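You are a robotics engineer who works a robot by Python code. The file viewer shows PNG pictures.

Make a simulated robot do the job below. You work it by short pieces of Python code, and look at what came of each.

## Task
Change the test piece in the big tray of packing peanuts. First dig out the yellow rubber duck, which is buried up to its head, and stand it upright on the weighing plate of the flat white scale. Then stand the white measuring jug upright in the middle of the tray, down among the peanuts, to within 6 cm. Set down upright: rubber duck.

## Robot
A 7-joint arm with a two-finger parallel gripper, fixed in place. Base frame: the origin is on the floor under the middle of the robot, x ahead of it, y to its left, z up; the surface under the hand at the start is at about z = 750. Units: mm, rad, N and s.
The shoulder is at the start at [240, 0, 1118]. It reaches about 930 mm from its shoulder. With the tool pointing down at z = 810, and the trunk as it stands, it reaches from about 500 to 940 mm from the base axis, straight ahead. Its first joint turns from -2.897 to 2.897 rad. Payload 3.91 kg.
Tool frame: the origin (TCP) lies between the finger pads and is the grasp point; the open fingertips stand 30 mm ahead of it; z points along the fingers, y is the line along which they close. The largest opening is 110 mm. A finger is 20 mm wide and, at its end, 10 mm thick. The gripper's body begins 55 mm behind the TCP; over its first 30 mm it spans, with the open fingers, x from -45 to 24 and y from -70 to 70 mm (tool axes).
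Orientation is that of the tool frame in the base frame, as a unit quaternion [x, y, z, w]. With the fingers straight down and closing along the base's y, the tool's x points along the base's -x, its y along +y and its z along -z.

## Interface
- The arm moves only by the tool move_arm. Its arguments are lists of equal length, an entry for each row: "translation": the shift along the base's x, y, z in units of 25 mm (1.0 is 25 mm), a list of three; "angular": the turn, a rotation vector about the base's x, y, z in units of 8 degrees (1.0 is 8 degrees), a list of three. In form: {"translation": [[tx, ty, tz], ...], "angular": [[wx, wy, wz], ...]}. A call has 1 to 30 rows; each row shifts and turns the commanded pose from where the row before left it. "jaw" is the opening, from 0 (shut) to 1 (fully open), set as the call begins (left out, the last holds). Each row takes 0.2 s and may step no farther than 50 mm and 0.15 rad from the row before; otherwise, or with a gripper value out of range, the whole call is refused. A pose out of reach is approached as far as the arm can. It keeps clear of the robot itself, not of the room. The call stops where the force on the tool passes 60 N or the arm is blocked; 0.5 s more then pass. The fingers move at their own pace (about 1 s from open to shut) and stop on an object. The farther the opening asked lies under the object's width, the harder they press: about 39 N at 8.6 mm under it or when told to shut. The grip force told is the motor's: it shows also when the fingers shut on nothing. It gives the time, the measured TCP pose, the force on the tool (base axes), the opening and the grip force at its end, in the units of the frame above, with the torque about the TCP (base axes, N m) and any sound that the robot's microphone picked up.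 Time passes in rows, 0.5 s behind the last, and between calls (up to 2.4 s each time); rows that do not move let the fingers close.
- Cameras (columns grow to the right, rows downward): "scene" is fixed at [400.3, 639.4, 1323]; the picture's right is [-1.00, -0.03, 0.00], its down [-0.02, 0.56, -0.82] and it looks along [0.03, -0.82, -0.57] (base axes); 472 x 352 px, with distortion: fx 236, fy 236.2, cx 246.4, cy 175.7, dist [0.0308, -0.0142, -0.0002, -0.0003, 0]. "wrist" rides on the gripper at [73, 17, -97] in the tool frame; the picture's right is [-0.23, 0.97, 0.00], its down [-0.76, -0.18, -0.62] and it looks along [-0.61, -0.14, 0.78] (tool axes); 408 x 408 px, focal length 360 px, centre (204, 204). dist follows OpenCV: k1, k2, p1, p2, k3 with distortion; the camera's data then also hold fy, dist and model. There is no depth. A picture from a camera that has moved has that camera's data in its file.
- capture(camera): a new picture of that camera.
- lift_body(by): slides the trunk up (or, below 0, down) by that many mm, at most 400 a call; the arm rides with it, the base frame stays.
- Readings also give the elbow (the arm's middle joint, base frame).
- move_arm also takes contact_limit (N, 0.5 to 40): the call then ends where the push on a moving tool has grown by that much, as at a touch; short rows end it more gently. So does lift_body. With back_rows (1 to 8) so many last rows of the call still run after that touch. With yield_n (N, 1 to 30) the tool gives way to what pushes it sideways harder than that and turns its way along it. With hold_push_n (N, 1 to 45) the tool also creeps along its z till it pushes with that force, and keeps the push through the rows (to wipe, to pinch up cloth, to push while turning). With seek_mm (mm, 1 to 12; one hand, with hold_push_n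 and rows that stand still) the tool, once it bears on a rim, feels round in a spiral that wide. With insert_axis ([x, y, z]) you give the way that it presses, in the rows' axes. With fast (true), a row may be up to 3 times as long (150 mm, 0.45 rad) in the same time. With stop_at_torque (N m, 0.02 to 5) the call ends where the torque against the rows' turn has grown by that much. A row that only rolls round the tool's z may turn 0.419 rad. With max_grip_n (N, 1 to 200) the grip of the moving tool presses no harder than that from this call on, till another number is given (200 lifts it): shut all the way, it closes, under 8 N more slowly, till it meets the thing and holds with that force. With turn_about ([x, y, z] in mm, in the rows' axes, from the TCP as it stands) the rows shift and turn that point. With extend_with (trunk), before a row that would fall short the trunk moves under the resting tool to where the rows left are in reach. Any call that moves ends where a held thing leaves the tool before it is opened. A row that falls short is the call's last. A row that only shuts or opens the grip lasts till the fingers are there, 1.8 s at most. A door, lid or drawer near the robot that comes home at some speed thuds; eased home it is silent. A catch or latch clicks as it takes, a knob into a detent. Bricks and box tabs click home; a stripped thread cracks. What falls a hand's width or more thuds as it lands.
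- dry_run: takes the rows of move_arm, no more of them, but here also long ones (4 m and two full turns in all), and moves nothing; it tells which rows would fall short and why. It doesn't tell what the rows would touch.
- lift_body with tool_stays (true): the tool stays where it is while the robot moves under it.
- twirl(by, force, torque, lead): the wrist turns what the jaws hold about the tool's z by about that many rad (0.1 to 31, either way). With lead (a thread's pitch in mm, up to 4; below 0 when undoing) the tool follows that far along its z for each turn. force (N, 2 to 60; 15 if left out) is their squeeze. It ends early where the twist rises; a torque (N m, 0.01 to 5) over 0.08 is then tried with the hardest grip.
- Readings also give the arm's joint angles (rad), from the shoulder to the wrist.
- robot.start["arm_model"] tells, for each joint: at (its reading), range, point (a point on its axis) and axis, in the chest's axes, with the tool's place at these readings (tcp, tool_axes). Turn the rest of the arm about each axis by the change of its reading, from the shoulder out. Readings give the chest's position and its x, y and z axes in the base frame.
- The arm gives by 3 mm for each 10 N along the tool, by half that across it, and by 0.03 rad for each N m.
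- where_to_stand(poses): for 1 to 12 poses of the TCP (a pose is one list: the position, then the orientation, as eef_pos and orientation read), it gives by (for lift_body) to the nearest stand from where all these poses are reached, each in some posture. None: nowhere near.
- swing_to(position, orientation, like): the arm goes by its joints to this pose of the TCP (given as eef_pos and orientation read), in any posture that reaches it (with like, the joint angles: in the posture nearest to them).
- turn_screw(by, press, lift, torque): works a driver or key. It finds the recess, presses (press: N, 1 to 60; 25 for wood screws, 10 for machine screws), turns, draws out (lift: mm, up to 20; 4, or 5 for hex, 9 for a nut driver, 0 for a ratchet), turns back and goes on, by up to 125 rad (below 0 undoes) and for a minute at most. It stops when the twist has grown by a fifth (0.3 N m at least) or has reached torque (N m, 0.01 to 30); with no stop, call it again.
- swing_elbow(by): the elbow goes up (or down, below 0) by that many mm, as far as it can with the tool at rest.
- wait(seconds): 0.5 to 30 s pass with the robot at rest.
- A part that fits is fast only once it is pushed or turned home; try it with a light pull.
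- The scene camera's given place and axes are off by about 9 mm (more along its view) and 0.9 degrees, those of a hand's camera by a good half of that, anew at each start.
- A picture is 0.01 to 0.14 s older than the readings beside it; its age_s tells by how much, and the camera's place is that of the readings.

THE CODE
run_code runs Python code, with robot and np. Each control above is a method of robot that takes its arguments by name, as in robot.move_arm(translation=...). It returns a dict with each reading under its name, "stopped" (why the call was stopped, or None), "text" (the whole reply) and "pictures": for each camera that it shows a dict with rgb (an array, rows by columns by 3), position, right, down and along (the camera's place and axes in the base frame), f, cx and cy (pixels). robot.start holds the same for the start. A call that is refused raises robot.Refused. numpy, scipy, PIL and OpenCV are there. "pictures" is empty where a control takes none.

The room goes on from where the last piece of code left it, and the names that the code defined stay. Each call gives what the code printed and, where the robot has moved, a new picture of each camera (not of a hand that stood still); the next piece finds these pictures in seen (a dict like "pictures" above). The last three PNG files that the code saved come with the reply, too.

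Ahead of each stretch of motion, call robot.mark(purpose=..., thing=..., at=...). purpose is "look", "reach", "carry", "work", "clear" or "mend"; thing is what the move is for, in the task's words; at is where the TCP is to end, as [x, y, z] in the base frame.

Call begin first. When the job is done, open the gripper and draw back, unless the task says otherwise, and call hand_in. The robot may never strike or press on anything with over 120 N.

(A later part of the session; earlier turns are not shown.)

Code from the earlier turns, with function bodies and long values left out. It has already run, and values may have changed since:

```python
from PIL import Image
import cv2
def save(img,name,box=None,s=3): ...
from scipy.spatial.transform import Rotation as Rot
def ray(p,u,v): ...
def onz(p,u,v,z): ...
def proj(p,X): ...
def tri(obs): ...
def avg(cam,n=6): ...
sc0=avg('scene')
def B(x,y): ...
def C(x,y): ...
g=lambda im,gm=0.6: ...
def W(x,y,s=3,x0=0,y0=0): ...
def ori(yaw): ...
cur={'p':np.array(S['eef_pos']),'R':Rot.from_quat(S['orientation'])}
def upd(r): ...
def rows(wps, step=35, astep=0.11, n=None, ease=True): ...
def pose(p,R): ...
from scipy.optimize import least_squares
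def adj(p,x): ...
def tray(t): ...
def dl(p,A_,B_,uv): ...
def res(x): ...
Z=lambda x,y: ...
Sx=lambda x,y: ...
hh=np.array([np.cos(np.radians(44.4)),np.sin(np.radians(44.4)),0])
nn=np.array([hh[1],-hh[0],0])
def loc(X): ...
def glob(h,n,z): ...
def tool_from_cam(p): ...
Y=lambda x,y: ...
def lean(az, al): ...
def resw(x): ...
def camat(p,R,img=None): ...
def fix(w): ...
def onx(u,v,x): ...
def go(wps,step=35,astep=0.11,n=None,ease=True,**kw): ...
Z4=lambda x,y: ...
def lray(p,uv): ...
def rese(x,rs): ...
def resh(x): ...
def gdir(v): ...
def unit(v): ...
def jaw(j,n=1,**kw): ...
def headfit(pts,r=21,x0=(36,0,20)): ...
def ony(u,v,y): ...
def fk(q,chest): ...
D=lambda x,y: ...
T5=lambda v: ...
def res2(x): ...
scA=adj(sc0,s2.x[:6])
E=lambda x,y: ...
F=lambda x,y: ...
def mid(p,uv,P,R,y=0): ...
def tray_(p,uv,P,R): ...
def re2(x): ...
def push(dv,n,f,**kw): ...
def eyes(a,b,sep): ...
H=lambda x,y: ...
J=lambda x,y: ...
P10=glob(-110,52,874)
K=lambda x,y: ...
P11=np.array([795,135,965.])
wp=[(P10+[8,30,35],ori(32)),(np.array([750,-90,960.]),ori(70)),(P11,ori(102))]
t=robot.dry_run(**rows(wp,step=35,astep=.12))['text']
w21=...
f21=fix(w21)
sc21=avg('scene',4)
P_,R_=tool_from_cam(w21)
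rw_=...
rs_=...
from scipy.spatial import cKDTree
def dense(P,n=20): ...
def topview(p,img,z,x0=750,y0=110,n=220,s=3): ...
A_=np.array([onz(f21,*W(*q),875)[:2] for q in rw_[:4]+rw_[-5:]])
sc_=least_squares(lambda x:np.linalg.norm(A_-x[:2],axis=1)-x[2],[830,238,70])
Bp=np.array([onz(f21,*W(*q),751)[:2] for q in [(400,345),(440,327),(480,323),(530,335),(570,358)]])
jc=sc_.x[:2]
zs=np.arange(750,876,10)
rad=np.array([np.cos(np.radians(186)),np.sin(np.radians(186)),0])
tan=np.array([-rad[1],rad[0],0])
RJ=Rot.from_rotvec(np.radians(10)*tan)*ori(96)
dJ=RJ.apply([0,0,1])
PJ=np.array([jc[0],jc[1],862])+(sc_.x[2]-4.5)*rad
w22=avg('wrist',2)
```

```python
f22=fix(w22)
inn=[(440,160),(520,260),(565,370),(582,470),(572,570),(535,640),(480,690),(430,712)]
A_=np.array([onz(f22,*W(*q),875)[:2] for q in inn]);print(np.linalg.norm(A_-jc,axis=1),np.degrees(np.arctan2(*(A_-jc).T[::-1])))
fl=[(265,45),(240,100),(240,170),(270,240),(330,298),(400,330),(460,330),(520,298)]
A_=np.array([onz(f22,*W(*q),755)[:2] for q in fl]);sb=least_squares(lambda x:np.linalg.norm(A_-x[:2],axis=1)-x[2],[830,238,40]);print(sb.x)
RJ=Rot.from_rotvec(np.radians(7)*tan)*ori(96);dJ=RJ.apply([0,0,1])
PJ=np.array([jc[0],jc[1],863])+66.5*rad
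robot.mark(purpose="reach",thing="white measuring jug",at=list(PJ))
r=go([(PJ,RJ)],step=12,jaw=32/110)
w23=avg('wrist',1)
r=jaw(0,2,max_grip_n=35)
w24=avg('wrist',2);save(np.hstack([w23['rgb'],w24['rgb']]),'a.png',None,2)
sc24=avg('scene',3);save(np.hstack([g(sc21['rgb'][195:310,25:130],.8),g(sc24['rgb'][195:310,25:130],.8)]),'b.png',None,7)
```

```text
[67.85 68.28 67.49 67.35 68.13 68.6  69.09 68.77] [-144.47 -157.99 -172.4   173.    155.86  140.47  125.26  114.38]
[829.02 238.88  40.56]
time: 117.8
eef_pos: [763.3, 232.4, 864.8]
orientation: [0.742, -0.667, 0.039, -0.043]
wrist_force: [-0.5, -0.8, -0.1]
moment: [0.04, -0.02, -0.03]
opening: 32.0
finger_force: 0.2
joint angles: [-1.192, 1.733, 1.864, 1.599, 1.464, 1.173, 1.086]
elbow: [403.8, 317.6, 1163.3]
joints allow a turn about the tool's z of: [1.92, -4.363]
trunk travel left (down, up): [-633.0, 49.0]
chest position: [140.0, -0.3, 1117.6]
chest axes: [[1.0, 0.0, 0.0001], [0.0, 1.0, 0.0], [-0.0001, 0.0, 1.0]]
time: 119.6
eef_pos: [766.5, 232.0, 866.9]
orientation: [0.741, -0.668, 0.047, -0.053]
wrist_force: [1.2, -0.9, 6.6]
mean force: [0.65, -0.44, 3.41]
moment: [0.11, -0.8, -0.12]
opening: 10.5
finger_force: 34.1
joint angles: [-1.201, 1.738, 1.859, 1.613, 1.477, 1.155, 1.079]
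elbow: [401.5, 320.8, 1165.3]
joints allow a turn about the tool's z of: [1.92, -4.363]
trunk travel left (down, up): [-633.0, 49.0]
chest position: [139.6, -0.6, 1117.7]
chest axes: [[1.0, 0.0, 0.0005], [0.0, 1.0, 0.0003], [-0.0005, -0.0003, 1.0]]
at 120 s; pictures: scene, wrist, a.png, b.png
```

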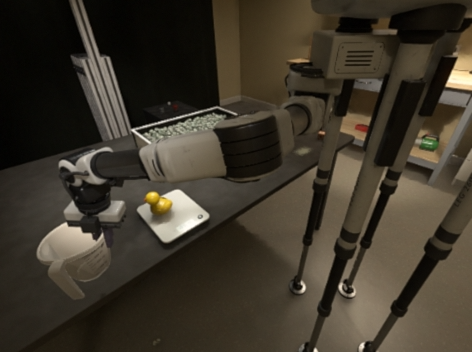

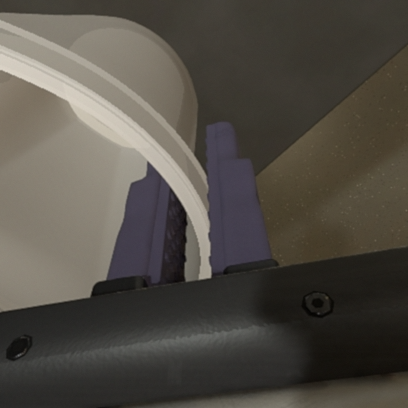

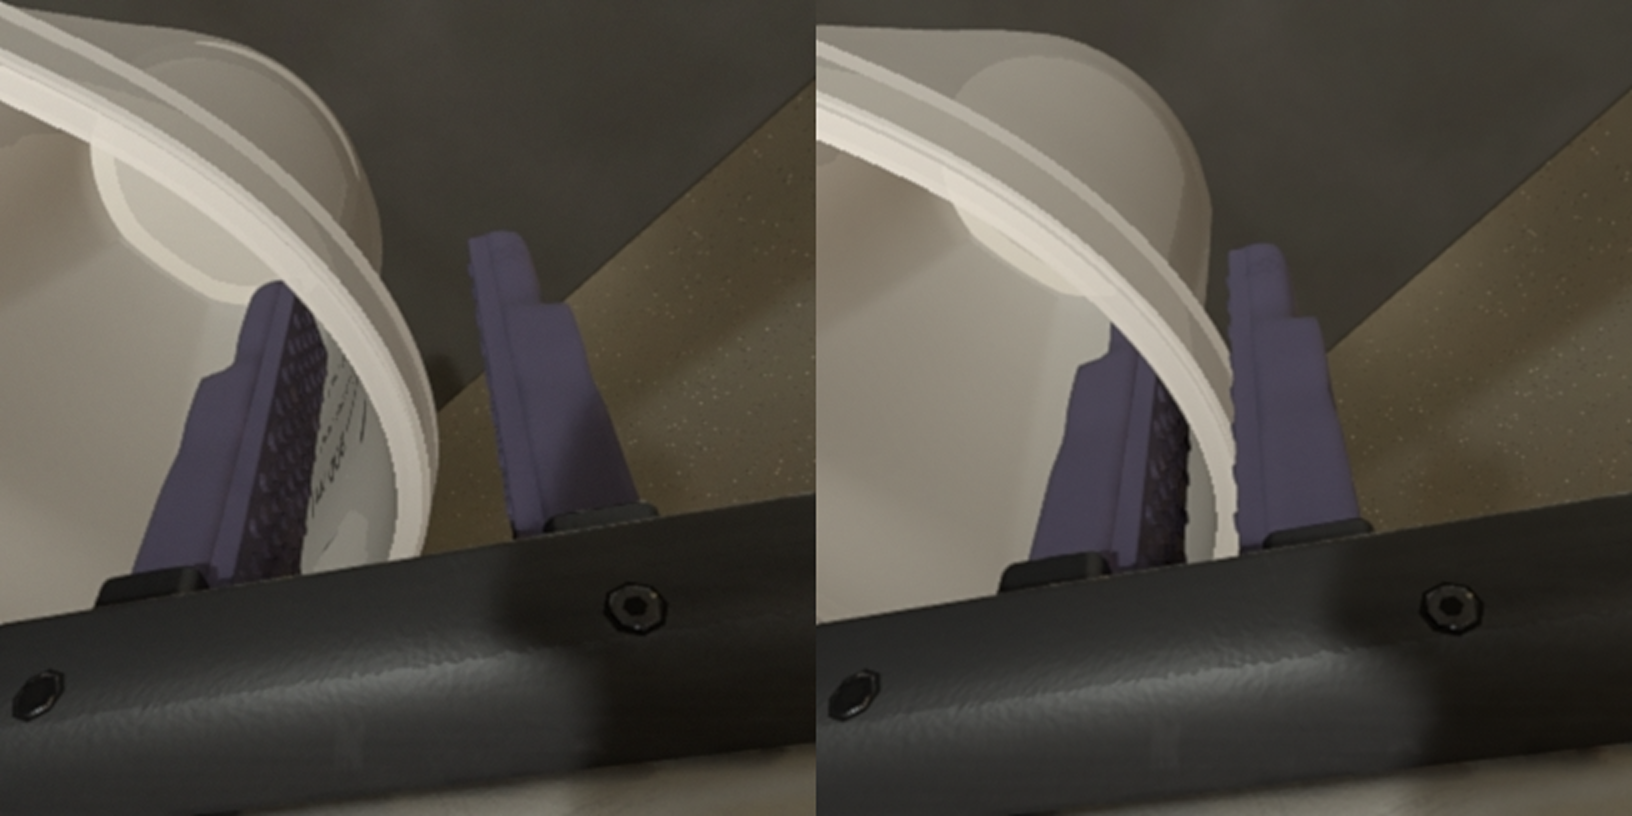

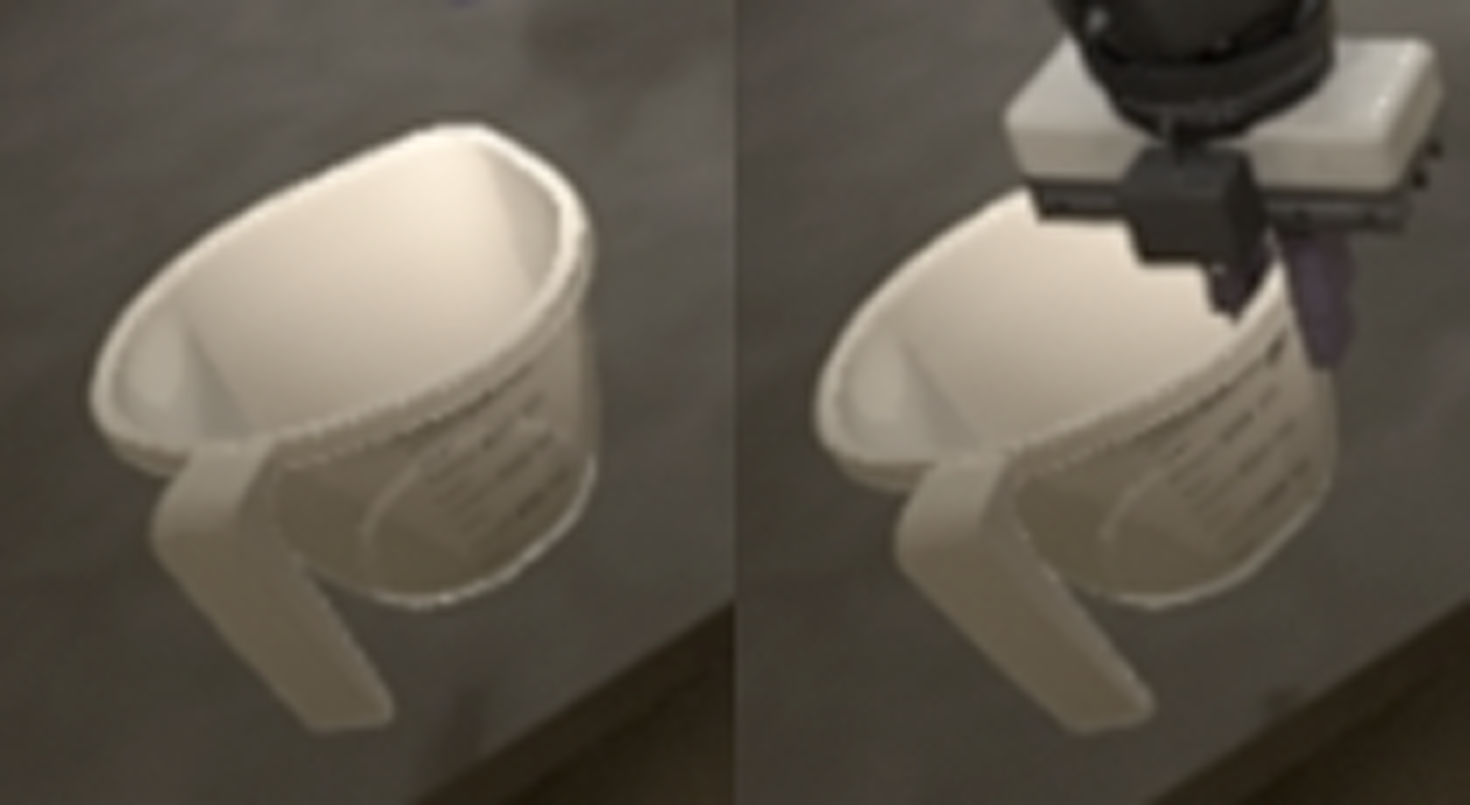

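```python
robot.mark(purpose="carry",thing="white measuring jug",at=[638,-508,875])
r=go([(PJ+[0,-3,40],RJ),(PJ+[-3,-25,100],RJ)],step=18)
w25=avg('wrist',3);save(w25['rgb'],'a.png',None,3)
sc25=avg('scene',5);save(g(sc25['rgb'],.7),'b.png',(0,150,120,280),9)
```

```text
time: 121.6
eef_pos: [760.6, 207.3, 964.4]
orientation: [0.743, -0.667, 0.038, -0.041]
wrist_force: [0.3, 0.7, -0.3]
moment: [-0.03, 0.03, -0.04]
opening: 9.9
finger_force: 31.9
joint angles: [-1.21, 1.873, 1.728, 1.653, 1.333, 1.3, 1.056]
elbow: [396.3, 312.3, 1219.1]
joints allow a turn about the tool's z of: [1.92, -4.189]
trunk travel left (down, up): [-633.0, 49.0]
chest position: [140.0, -0.3, 1117.6]
chest axes: [[1.0, 0.0, 0.0001], [0.0, 1.0, 0.0], [-0.0001, 0.0, 1.0]]
at 122 s; pictures: scene, wrist, a.png, b.png
```

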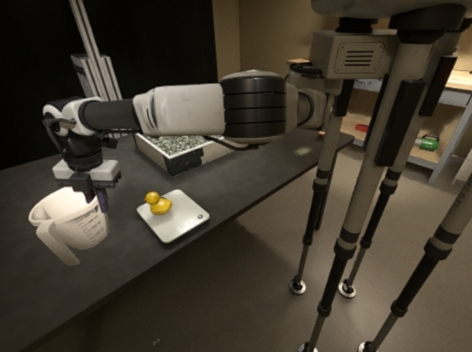

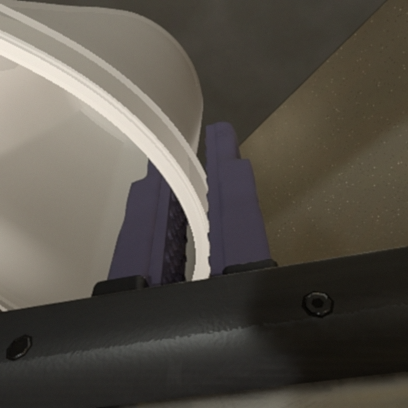

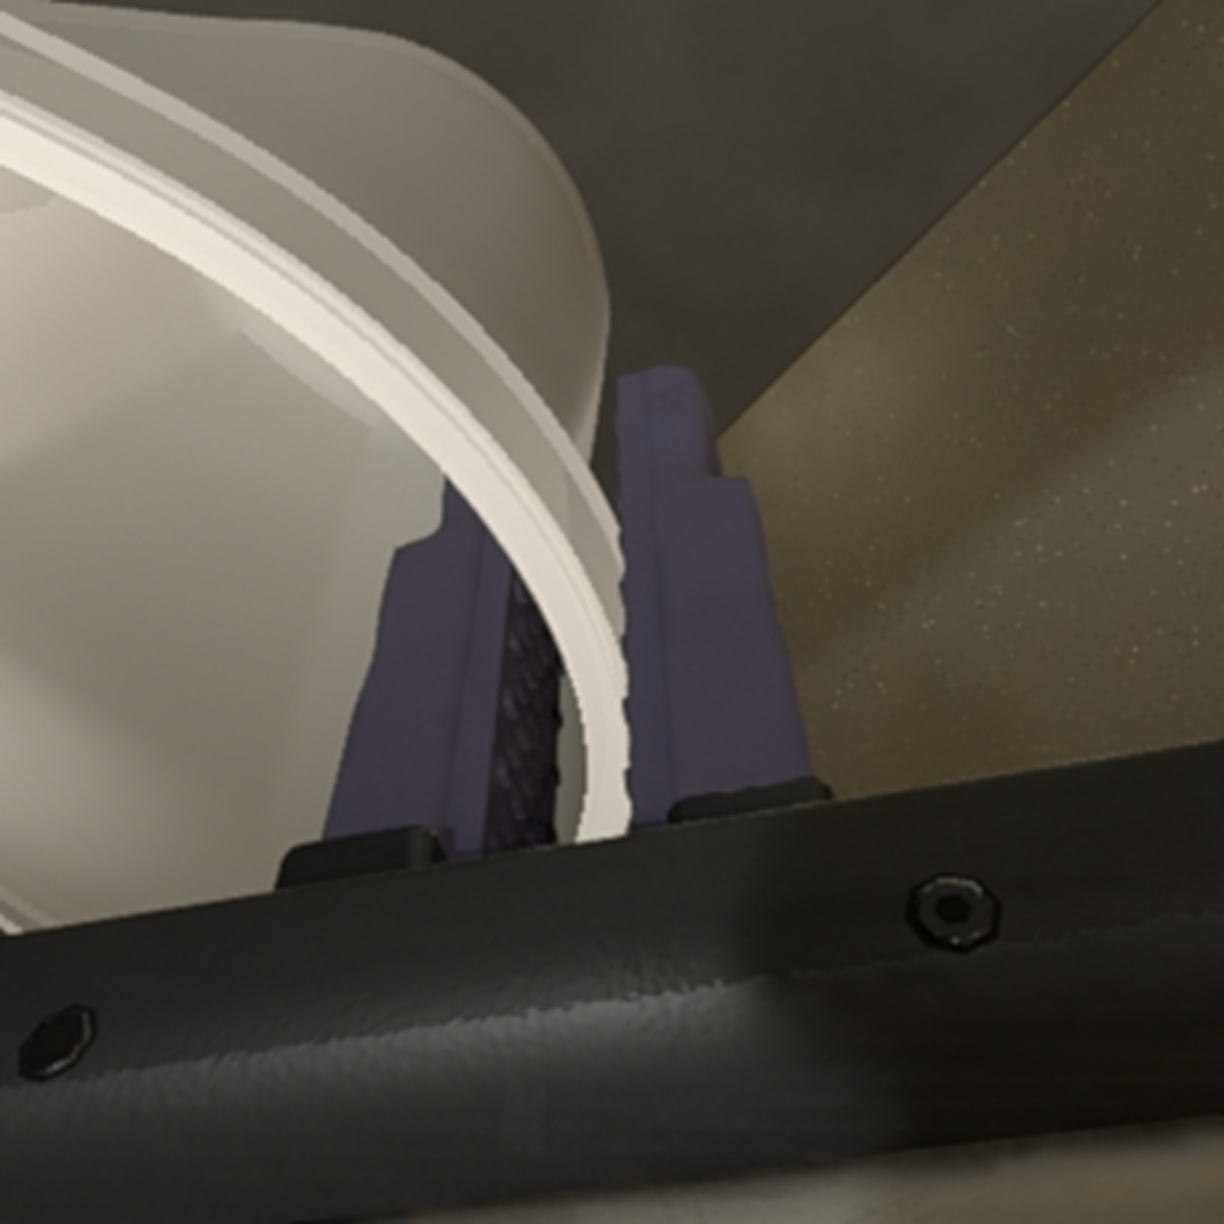

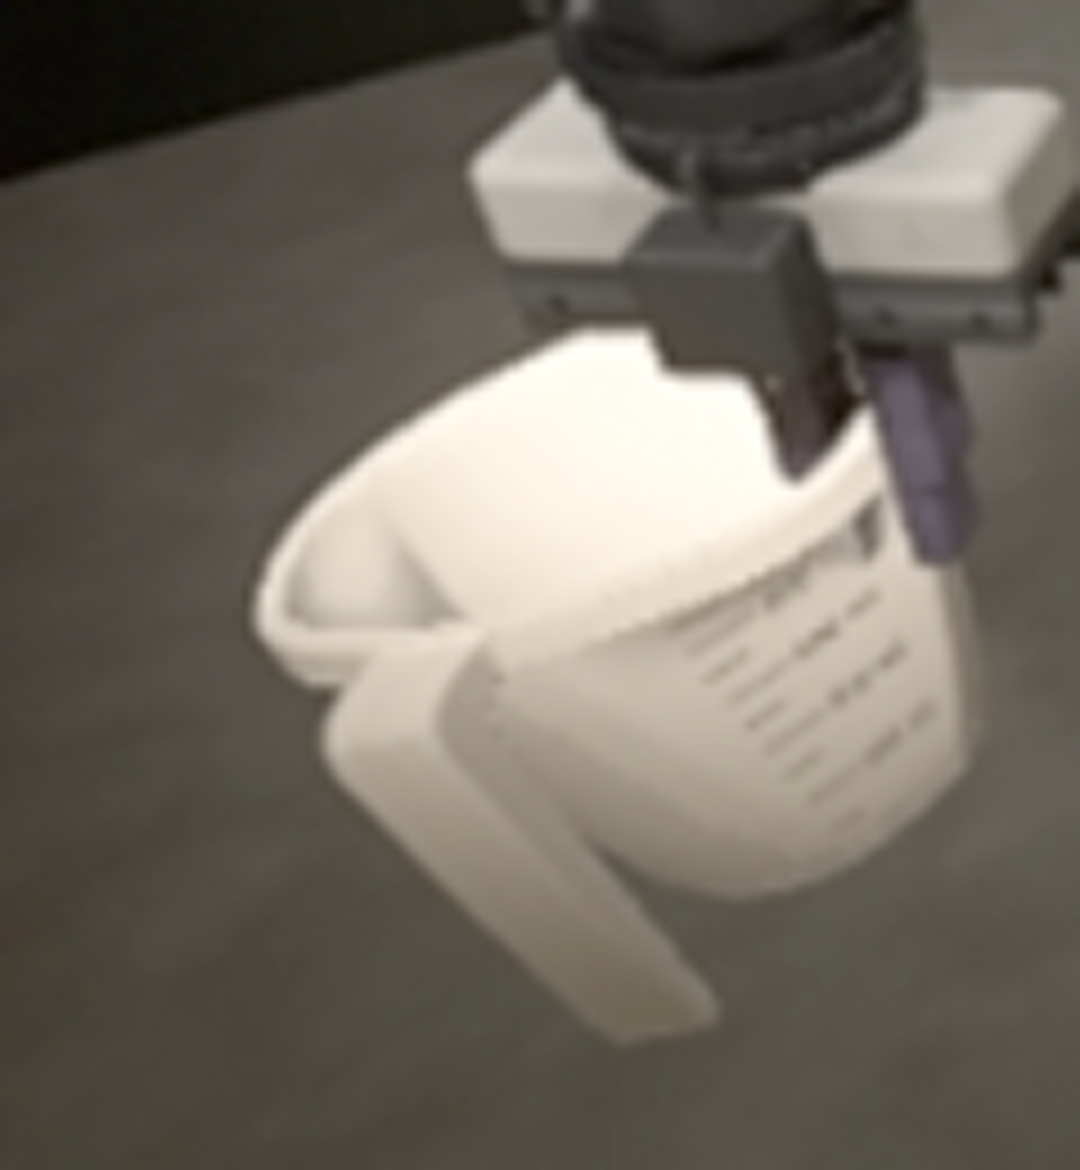

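```python
f23=fix(w23);f25=fix(w25);P25,R25=tool_from_cam(w25)
J0=np.array([829.2,238.8,750.])
L9=lambda x,y:W(x,y,9,0,150)
from scipy.interpolate import splprep,splev
def spl(P,n=600):
    t,u=splprep(np.array(P).T,s=0.5,k=3);return np.array(splev(np.linspace(-.15,1.15,n),t)).T
cur_rim=spl([onz(f23,*W(*q,2),875) for q in [(0,100),(100,148),(200,210),(280,278),(340,355),(380,430),(397,500),(393,555)]])
bw=np.array([onz(f23,*W(*q,2),752) for q in [(200,38),(260,62),(320,120),(360,180)]]);rb_=np.linalg.norm((bw-J0)[:,:2],axis=1);print(rb_)
th=np.linspace(0,2*np.pi,1500);circ=lambda r,z,c=J0:np.stack([c[0]+r*np.cos(th),c[1]+r*np.sin(th),np.full_like(th,z)],1)
s_rim=spl([onz(scA,*K(*q),875) for q in rs_[-3:]+rs_[:7]])
s_base=spl([onz(scA,*K(*q),752) for q in [(520,803),(600,820),(700,797),(790,730),(850,622)]])
def onplane(p,uv,X0,n): o,d=ray(p,*uv);return o+d*((X0-o)@n)/(d@n)
hb=[onplane(scA,K(450,995),J0-11*rad,rad),onplane(scA,K(558,982),J0+11*rad,rad)];print('handle bottom',hb)
def sd(p,Cv,uv):
    U=proj(p,Cv);i=min(np.argmin(np.linalg.norm(U-uv,axis=1)),len(U)-2);d=unit(U[i+1]-U[i]);e=np.array(uv)-U[i];return d[0]*e[1]-d[1]*e[0]
def rj(x):
    T=lambda X:Rot.from_rotvec(x[:3]).apply(X-PJ)+P25+x[3:]
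    e=[sd(f25,T(cur_rim),W(*q))/1.5 for q in [(0,165),(150,243),(300,343),(400,428),(480,515),(545,615),(580,700),(588,780),(580,838)]]
    e+=[sd(f25,T(circ(rb_.mean(),752)),W(*q))/1.5 for q in [(400,40),(470,72),(530,125),(575,190)]]
    e+=[sd(scA,T(s_rim),L9(*q))/.5 for q in [(255,612),(285,540),(350,465),(450,395),(570,335)]]
    e+=[sd(scA,T(s_base),L9(*q))/.5 for q in [(750,900),(820,880),(900,830),(960,772)]]
    e+=list((proj(scA,T(np.array(hb)))-[L9(622,1046),L9(718,1020)]).ravel()/.7)
    return e
sj=least_squares(rj,list(np.radians(-7)*tan)+[0,0,0],x_scale=[.01]*3+[1]*3);print(np.degrees(sj.x[:3]),sj.x[3:],np.round(sj.fun,1))
Rj=Rot.from_rotvec(sj.x[:3]);Bj=Rj.apply(J0-PJ)+P25+sj.x[3:]
# tool pose in the jug's frame (origin: middle of base, axes as it stood)
tp=Rj.inv().apply(P25-Bj);tR=Rj.inv()*R25;print(tp,tR.apply([0,0,1]),Bj)
```

```text
[41.65 39.12 37.1  41.32]
handle bottom [array([830.32, 333.4 , 758.39]), array([808.78, 327.88, 754.84])]
[-2.4   5.35  0.88] [ 0.26 -0.33  0.61] [-0.2  0.8  0.4 -0.4 -0.9 -0.8 -0.6  0.7  0.9 -0.1  0.1  0.5  1.9 -1.7
 -0.8 -0.9  0.2  0.9  0.7 -0.2 -1.1 -0.5 -0.3 -0.4  0.4  1.2]
[-66.14  -6.64 112.38] [ 0.21  0.05 -0.98] [814.49 208.96 843.8 ]
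at 122 s; pictures: none, as the robot has not moved
```

```python
M=np.array([682.7,-554.4,0]);print(loc(M+[0,0,841]))
def jp(hLE,zLE,th_,tw=0,n=0):
    # tool pose for the jug with the leading edge of its base at hLE (from the middle), height zLE, dipped by th_
    Rt_=Rot.from_rotvec(np.radians(th_)*nn);Rr=Rt_*Rot.from_euler('z',-51.6+tw,degrees=True)
    b=M+hLE*hh+n*nn+[0,0,zLE]+Rt_.apply(42*hh)
    return b+Rr.apply(tp),Rr*tR
def up(b,psi):
    Rr=Rot.from_euler('z',psi,degrees=True);return np.array(b)+Rr.apply(tp),Rr*tR
wp=[up((822,150,880),-4),up((815,-120,895),-25),up((795,-350,882),-45),jp(100,848,18)]
print(robot.dry_run(**rows(wp+[jp(70,760,18),jp(20,760,7),jp(-50,758,0)],step=50,astep=.15,ease=False))['text'])
t=robot.dry_run(**rows(wp,step=32))['text'];print(t)
if t.startswith('every'):
    robot.mark(purpose="carry",thing="white measuring jug",at=list(jp(-42,760,0)[0]))
    r=go(wp,step=32)
    w26=avg('wrist',2);save(w26['rgb'],'a.png',None,3)
    sc26=avg('scene',3);save(g(sc26['rgb'],.8),'b.png',(120,80,280,190),8)
```

```text
[-270.14  194.68  841.  ]
every row is in reach
every row is in reach
time: 126.6
eef_pos: [710.7, -432.5, 968.0]
orientation: [-0.349, 0.916, -0.029, 0.195]
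wrist_force: [0.3, 0.2, 0.2]
moment: [0.02, 0.06, 0.01]
opening: 9.9
finger_force: 32.2
joint angles: [0.183, 1.874, 1.845, 1.393, 1.614, 1.438, 0.85]
elbow: [575.1, -96.2, 1217.5]
joints allow a turn about the tool's z of: [2.094, -3.84]
trunk travel left (down, up): [-633.0, 49.0]
chest position: [140.4, -0.6, 1119.0]
chest axes: [[1.0, -0.0001, -0.0001], [0.0001, 1.0, 0.0], [0.0001, 0.0, 1.0]]
at 127 s; pictures: scene, wrist, a.png, b.png
```

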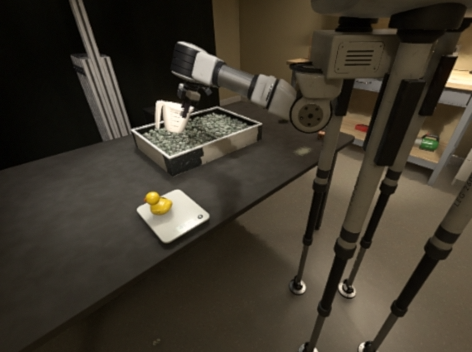

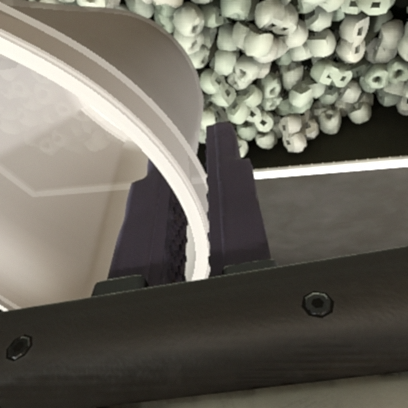

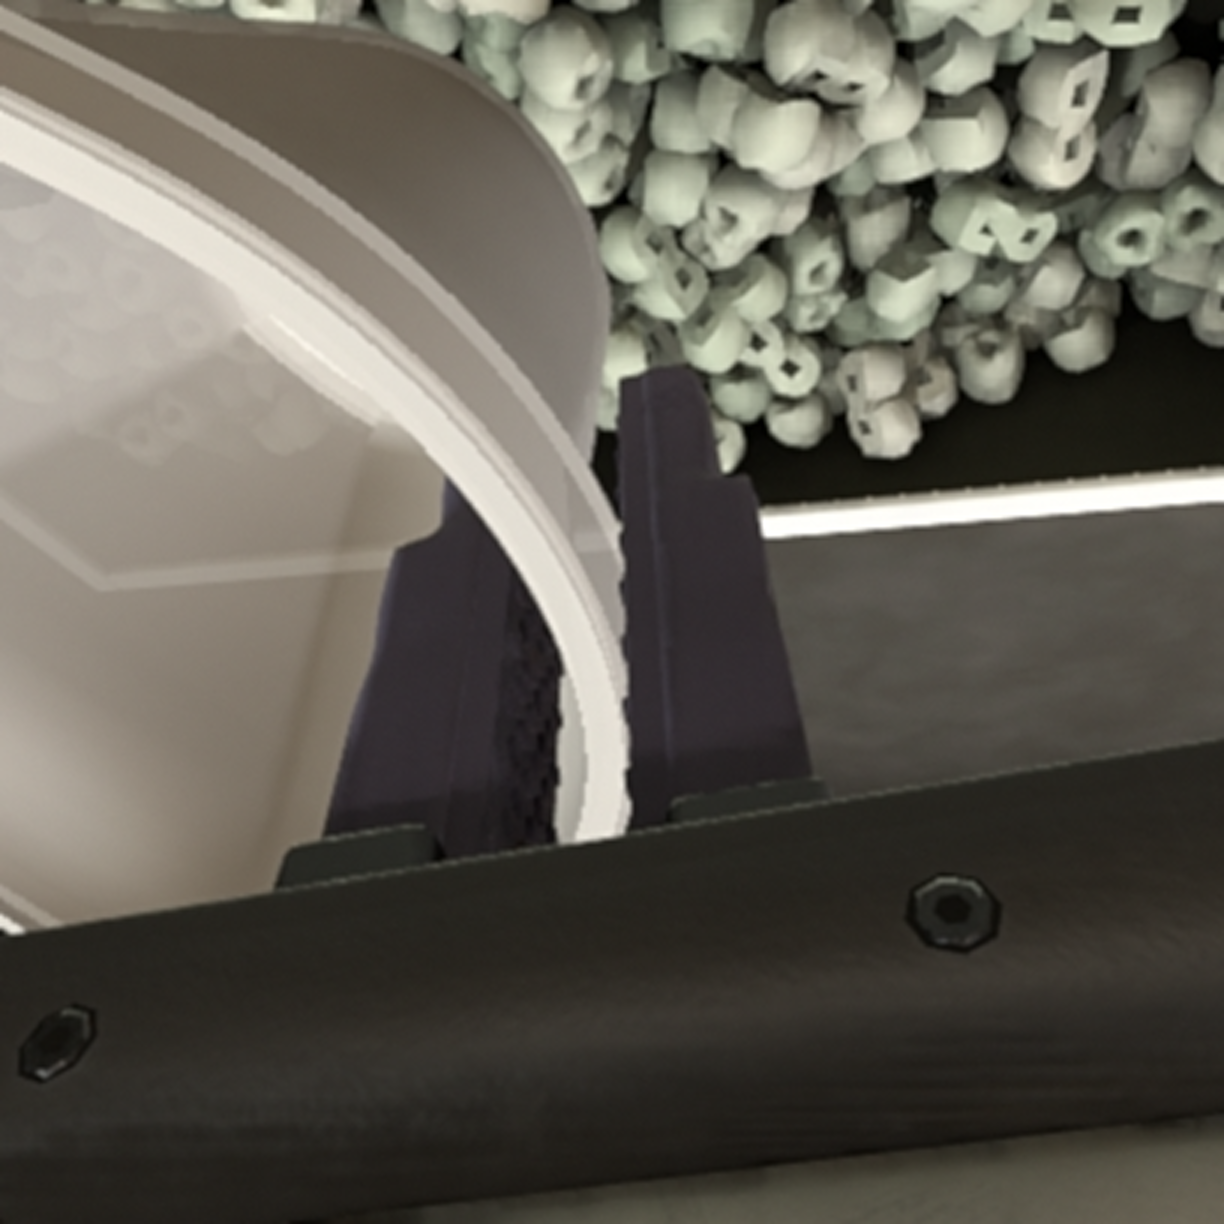

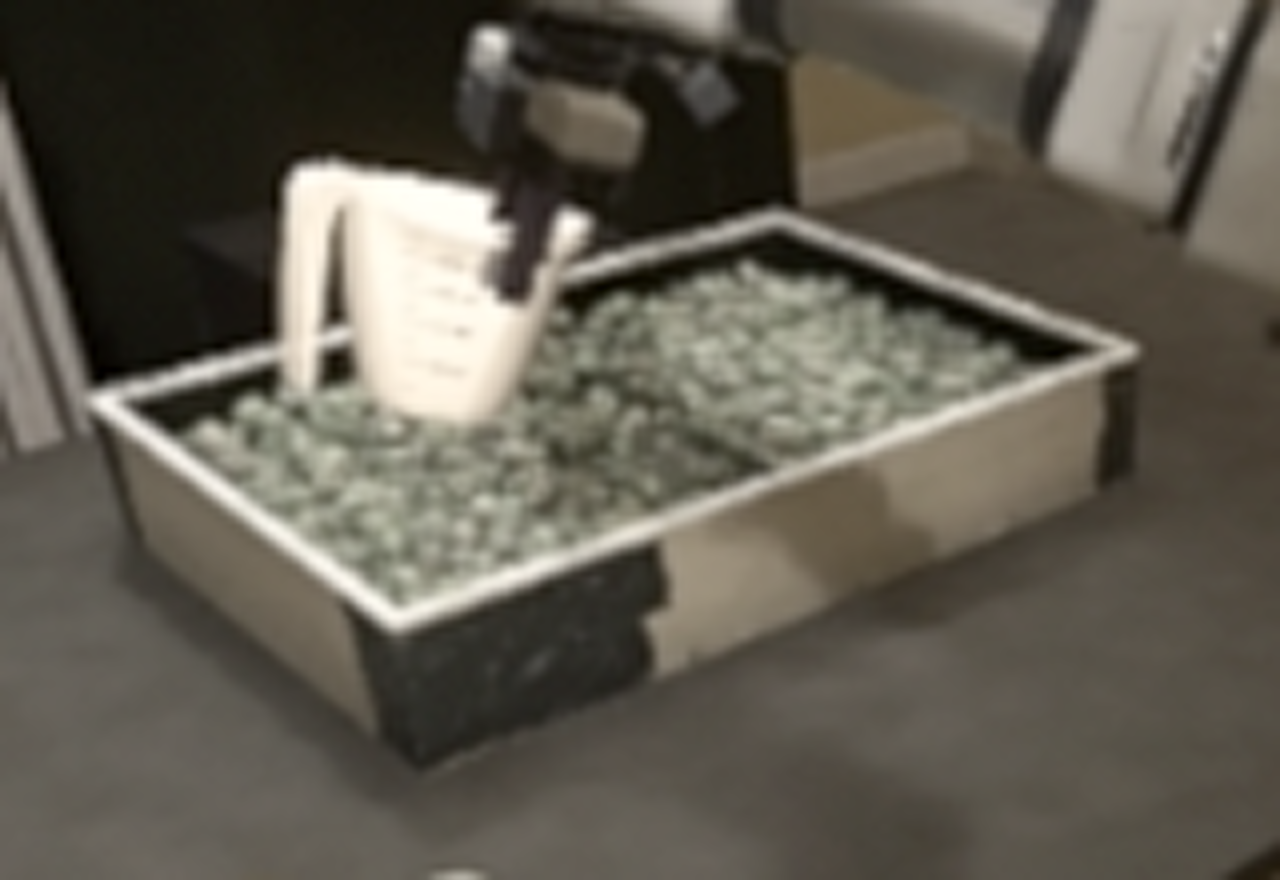

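```python
def each(wps):
    T=[];A=[];pp,pq=cur['p'],cur['R']
    for p,q in wps:
        T.append(((p-pp)/25).tolist());A.append((np.degrees((q*pq.inv()).as_rotvec())/8).tolist());pp=p;pq=q
    return dict(translation=T,angular=A)
def goe(wps,**kw):
    r=robot.move_arm(**each(wps),**kw);upd(r);print('\n'.join(l for l in r['text'].split('\n') if not l.startswith(('chest','trunk','joint','elbow'))))
    if not r['stopped'] and np.linalg.norm(cur['p']-wps[-1][0])<5: cur['p']=np.array(wps[-1][0],float);cur['R']=wps[-1][1]
    Rr=Rot.from_quat(r['orientation'])*tR.inv();b=np.array(r['eef_pos'])-Rr.apply(tp);u=Rr.apply([0,0,1])
    print('base h,n,z',(b-M)@hh,(b-M)@nn,b[2],'tilt h,n',np.degrees(u@hh),np.degrees(u@nn))
    return r
def look():
    global wL,scL
    wL=robot.capture(camera='wrist')['pictures']['wrist'];save(wL['rgb'],'a.png',None,3)
    scL=avg('scene',2);save(g(scL['rgb'],.8),'b.png',(120,80,280,190),8)
r=go([jp(98,822,18)],step=12)
wps=[jp(98-22*i/24,822-50*i/24,18-3*i/24,0,6*np.sin(2*np.pi*i/8)) for i in range(1,25)]
r=goe(wps+[wps[-1]]*2,contact_limit=5)
look()
```

```text
time: 127.9
eef_pos: [708.5, -433.8, 940.8]
orientation: [-0.348, 0.917, -0.03, 0.195]
wrist_force: [0.0, -0.2, -2.2]
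moment: [0.02, 0.01, 0.01]
opening: 9.9
finger_force: 31.8
joint angles: [0.19, 1.841, 1.871, 1.4, 1.642, 1.408, 0.826]
elbow: [579.9, -98.3, 1204.2]
joints allow a turn about the tool's z of: [2.094, -3.84]
trunk travel left (down, up): [-633.0, 49.0]
chest position: [140.3, -0.6, 1119.0]
chest axes: [[1.0, 0.0, 0.0], [0.0, 1.0, 0.0], [0.0, 0.0, 1.0]]
time: 133.3
eef_pos: [698.9, -444.5, 893.4]
orientation: [-0.354, 0.918, -0.044, 0.172]
wrist_force: [-0.3, 0.1, 2.8]
mean force: [-0.15, -0.11, 3.23]
moment: [-0.15, -0.18, -0.01]
opening: 9.9
finger_force: 32.3
base h,n,z 116.8762951680289 -0.4528324858464122 784.8291441468689 tilt h,n -14.581617708258268 -0.13317299860666748
at 134 s; pictures: scene, wrist, a.png, b.png
```

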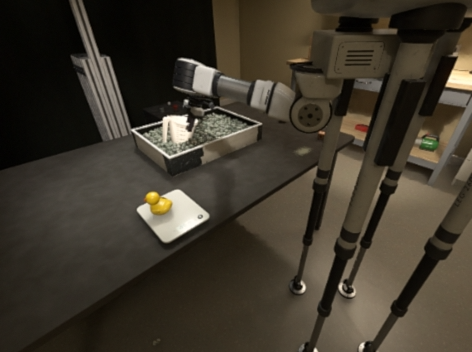

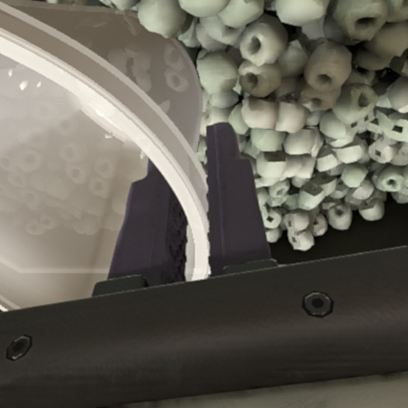

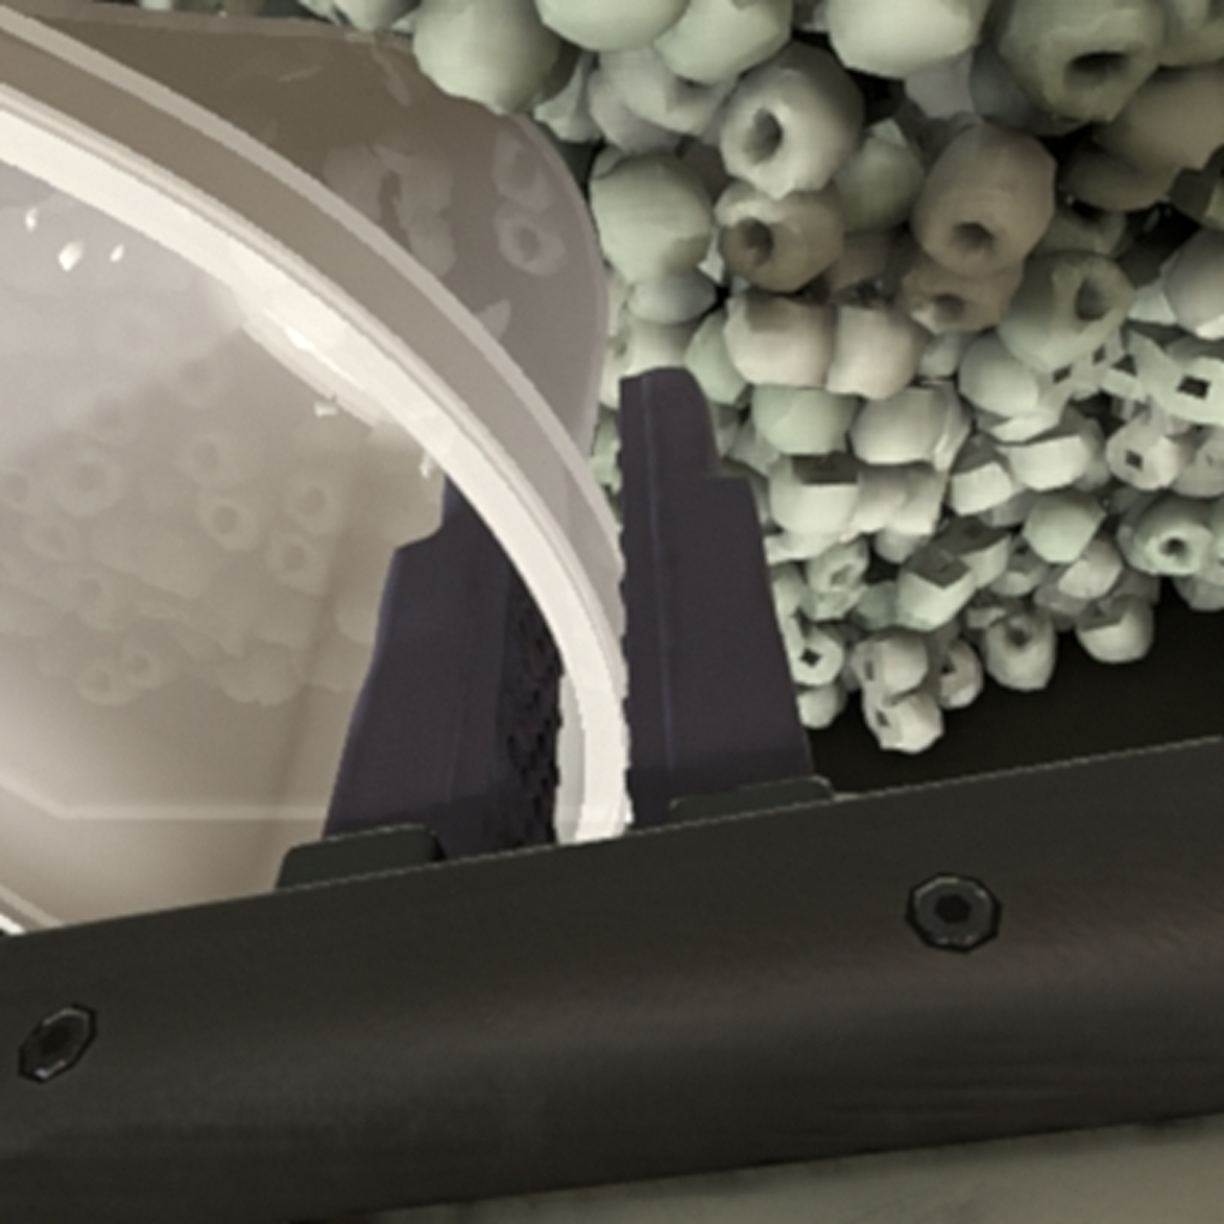

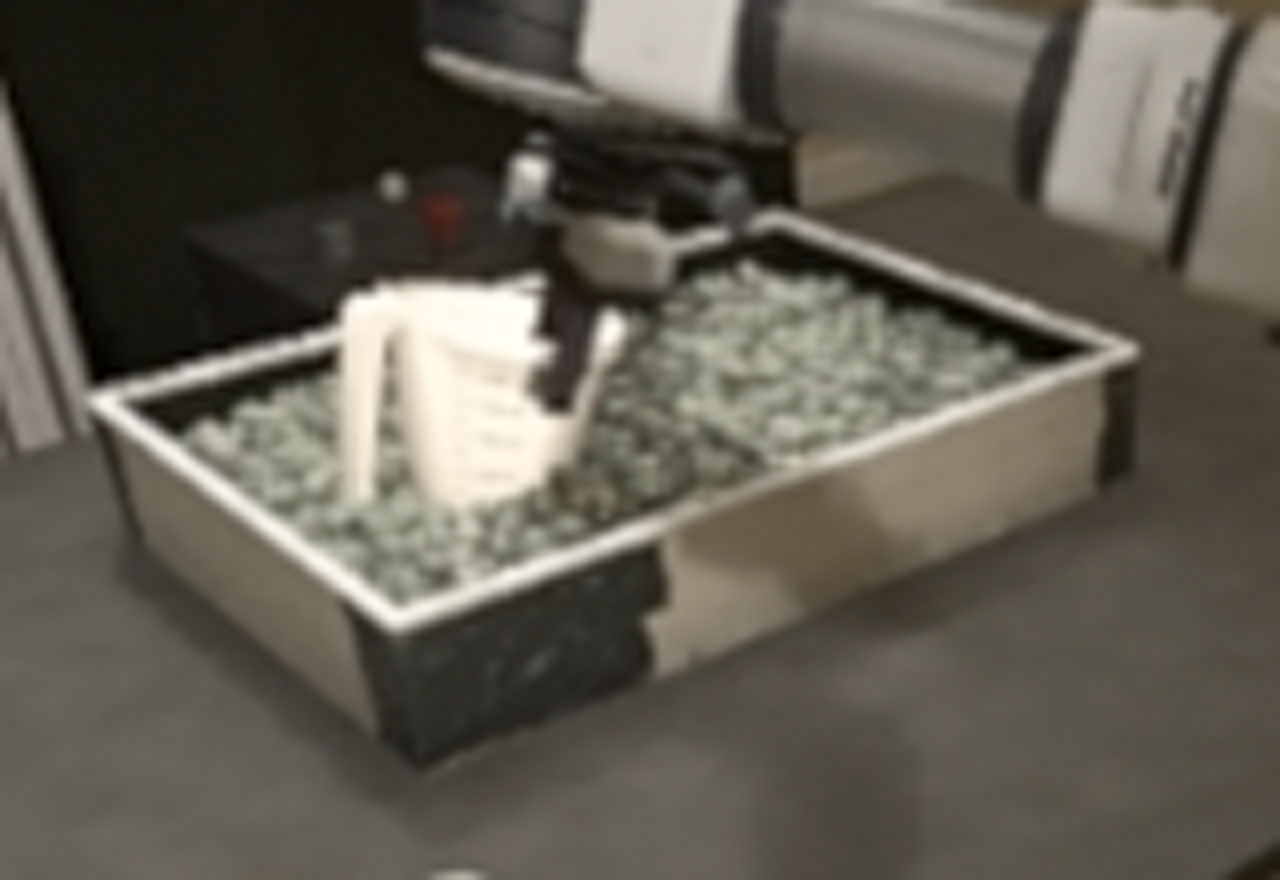

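```python
wps=[jp(76-46*i/24,772-8*i/24,15-2*i/24,0,8*np.sin(2*np.pi*i/8)) for i in range(1,25)]
r=goe(wps+[wps[-1]]*2,contact_limit=5)
look()
```

```text
time: 142.6
eef_pos: [668.8, -473.6, 882.7]
orientation: [-0.357, 0.919, -0.047, 0.157]
wrist_force: [0.3, 0.6, 2.6]
mean force: [0.28, 0.38, 1.23]
moment: [-0.08, -0.11, 0.01]
opening: 9.9
finger_force: 32.6
base h,n,z 71.83589889997258 -1.4440948629340762 772.9100258442639 tilt h,n -12.881458108404074 0.2350762253840255
at 144 s; pictures: scene, wrist, a.png, b.png
```

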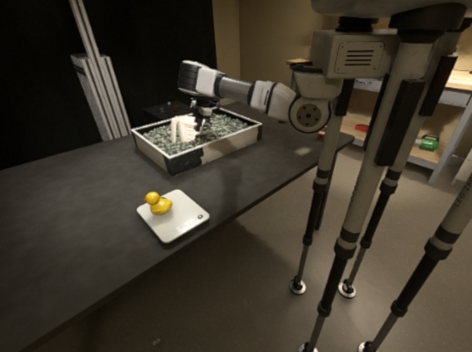

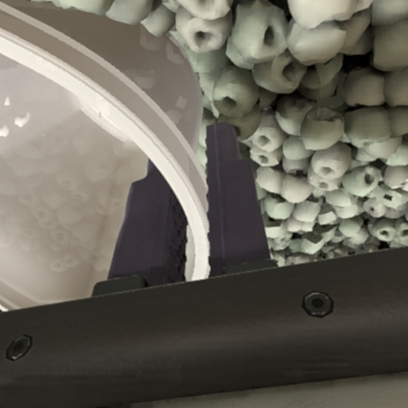

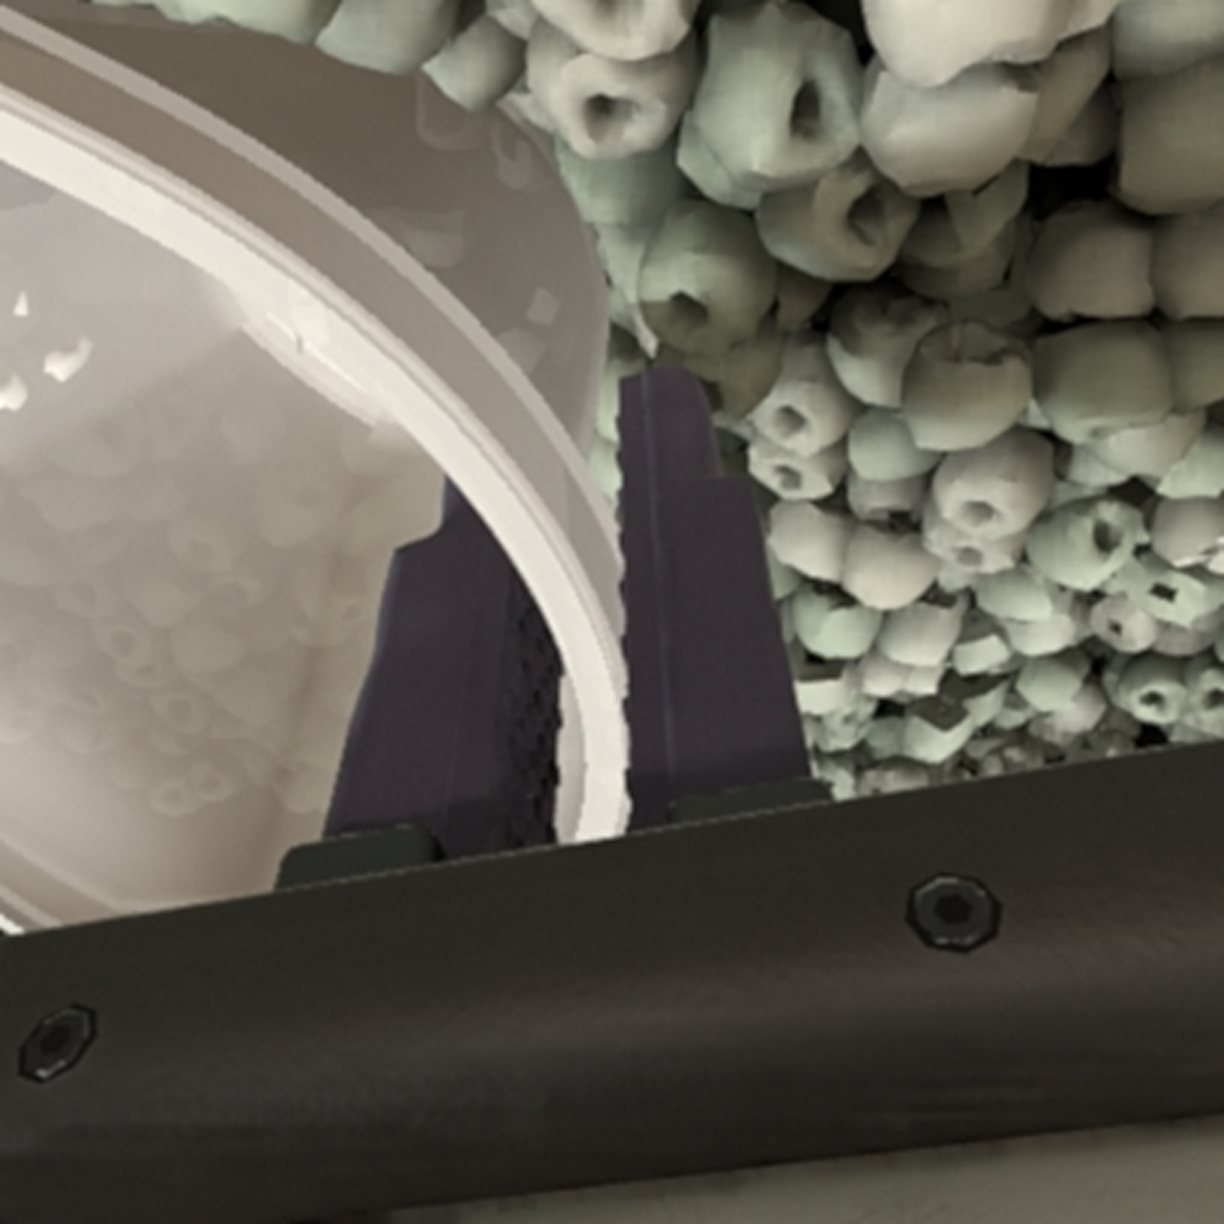

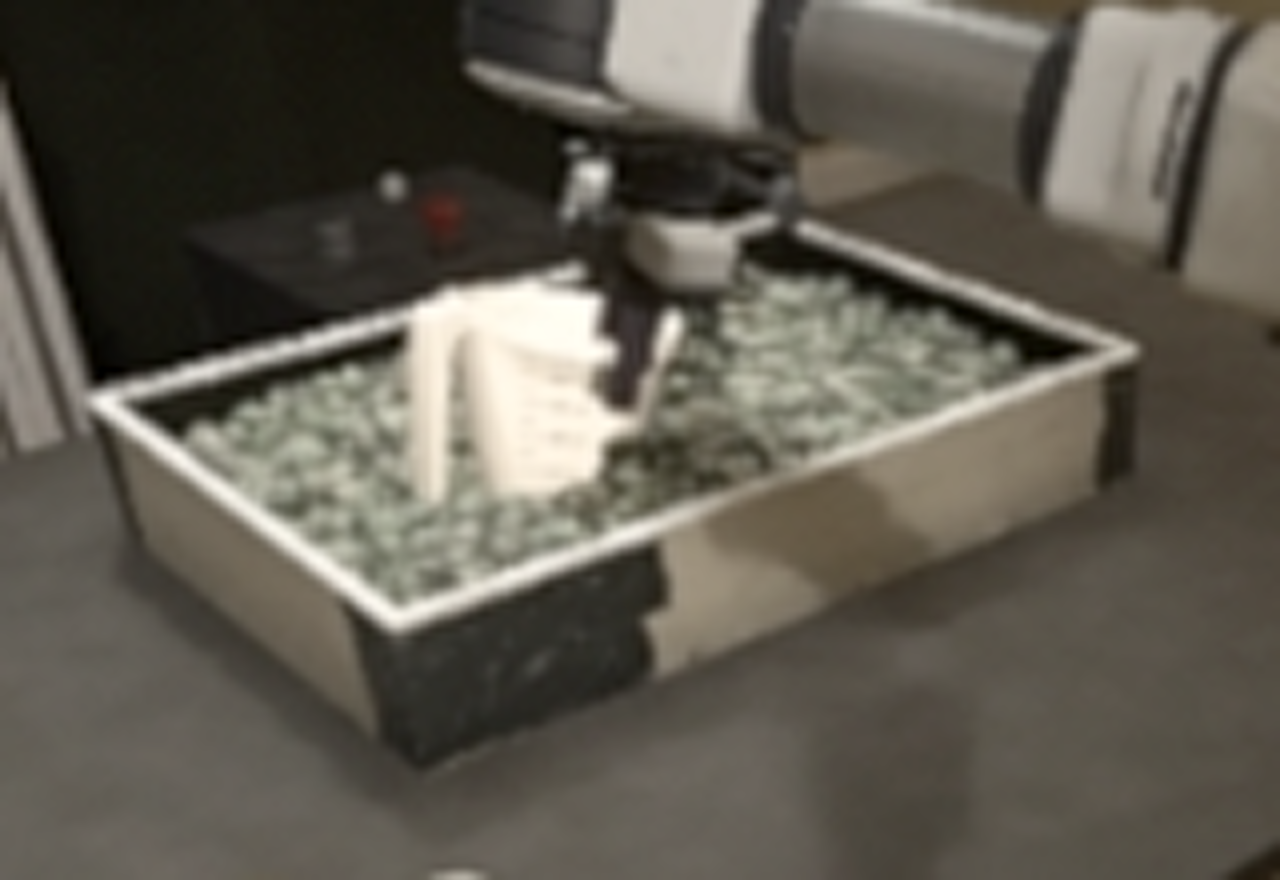

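```python
wps=[jp(30-12*i/12,764-12*i/12,13-1*i/12,0,0) for i in range(1,13)]
r=goe(wps+[wps[-1]]*2,contact_limit=4)
look()
```

```text
time: 148.8
eef_pos: [664.3, -477.4, 875.8]
orientation: [-0.359, 0.919, -0.052, 0.151]
wrist_force: [-0.2, 0.1, 2.8]
moment: [-0.09, -0.17, -0.04]
opening: 9.9
finger_force: 32.1
stopped in row 11: the force on the tool changed by as much as was asked; the commanded pose now lies on the row's line, as far along as the tool got
base h,n,z 64.37893077994164 -1.3957336674967677 765.9483577070715 tilt h,n -12.023026973431918 -0.010289285379561471
at 150 s; pictures: scene, wrist, a.png, b.png
```

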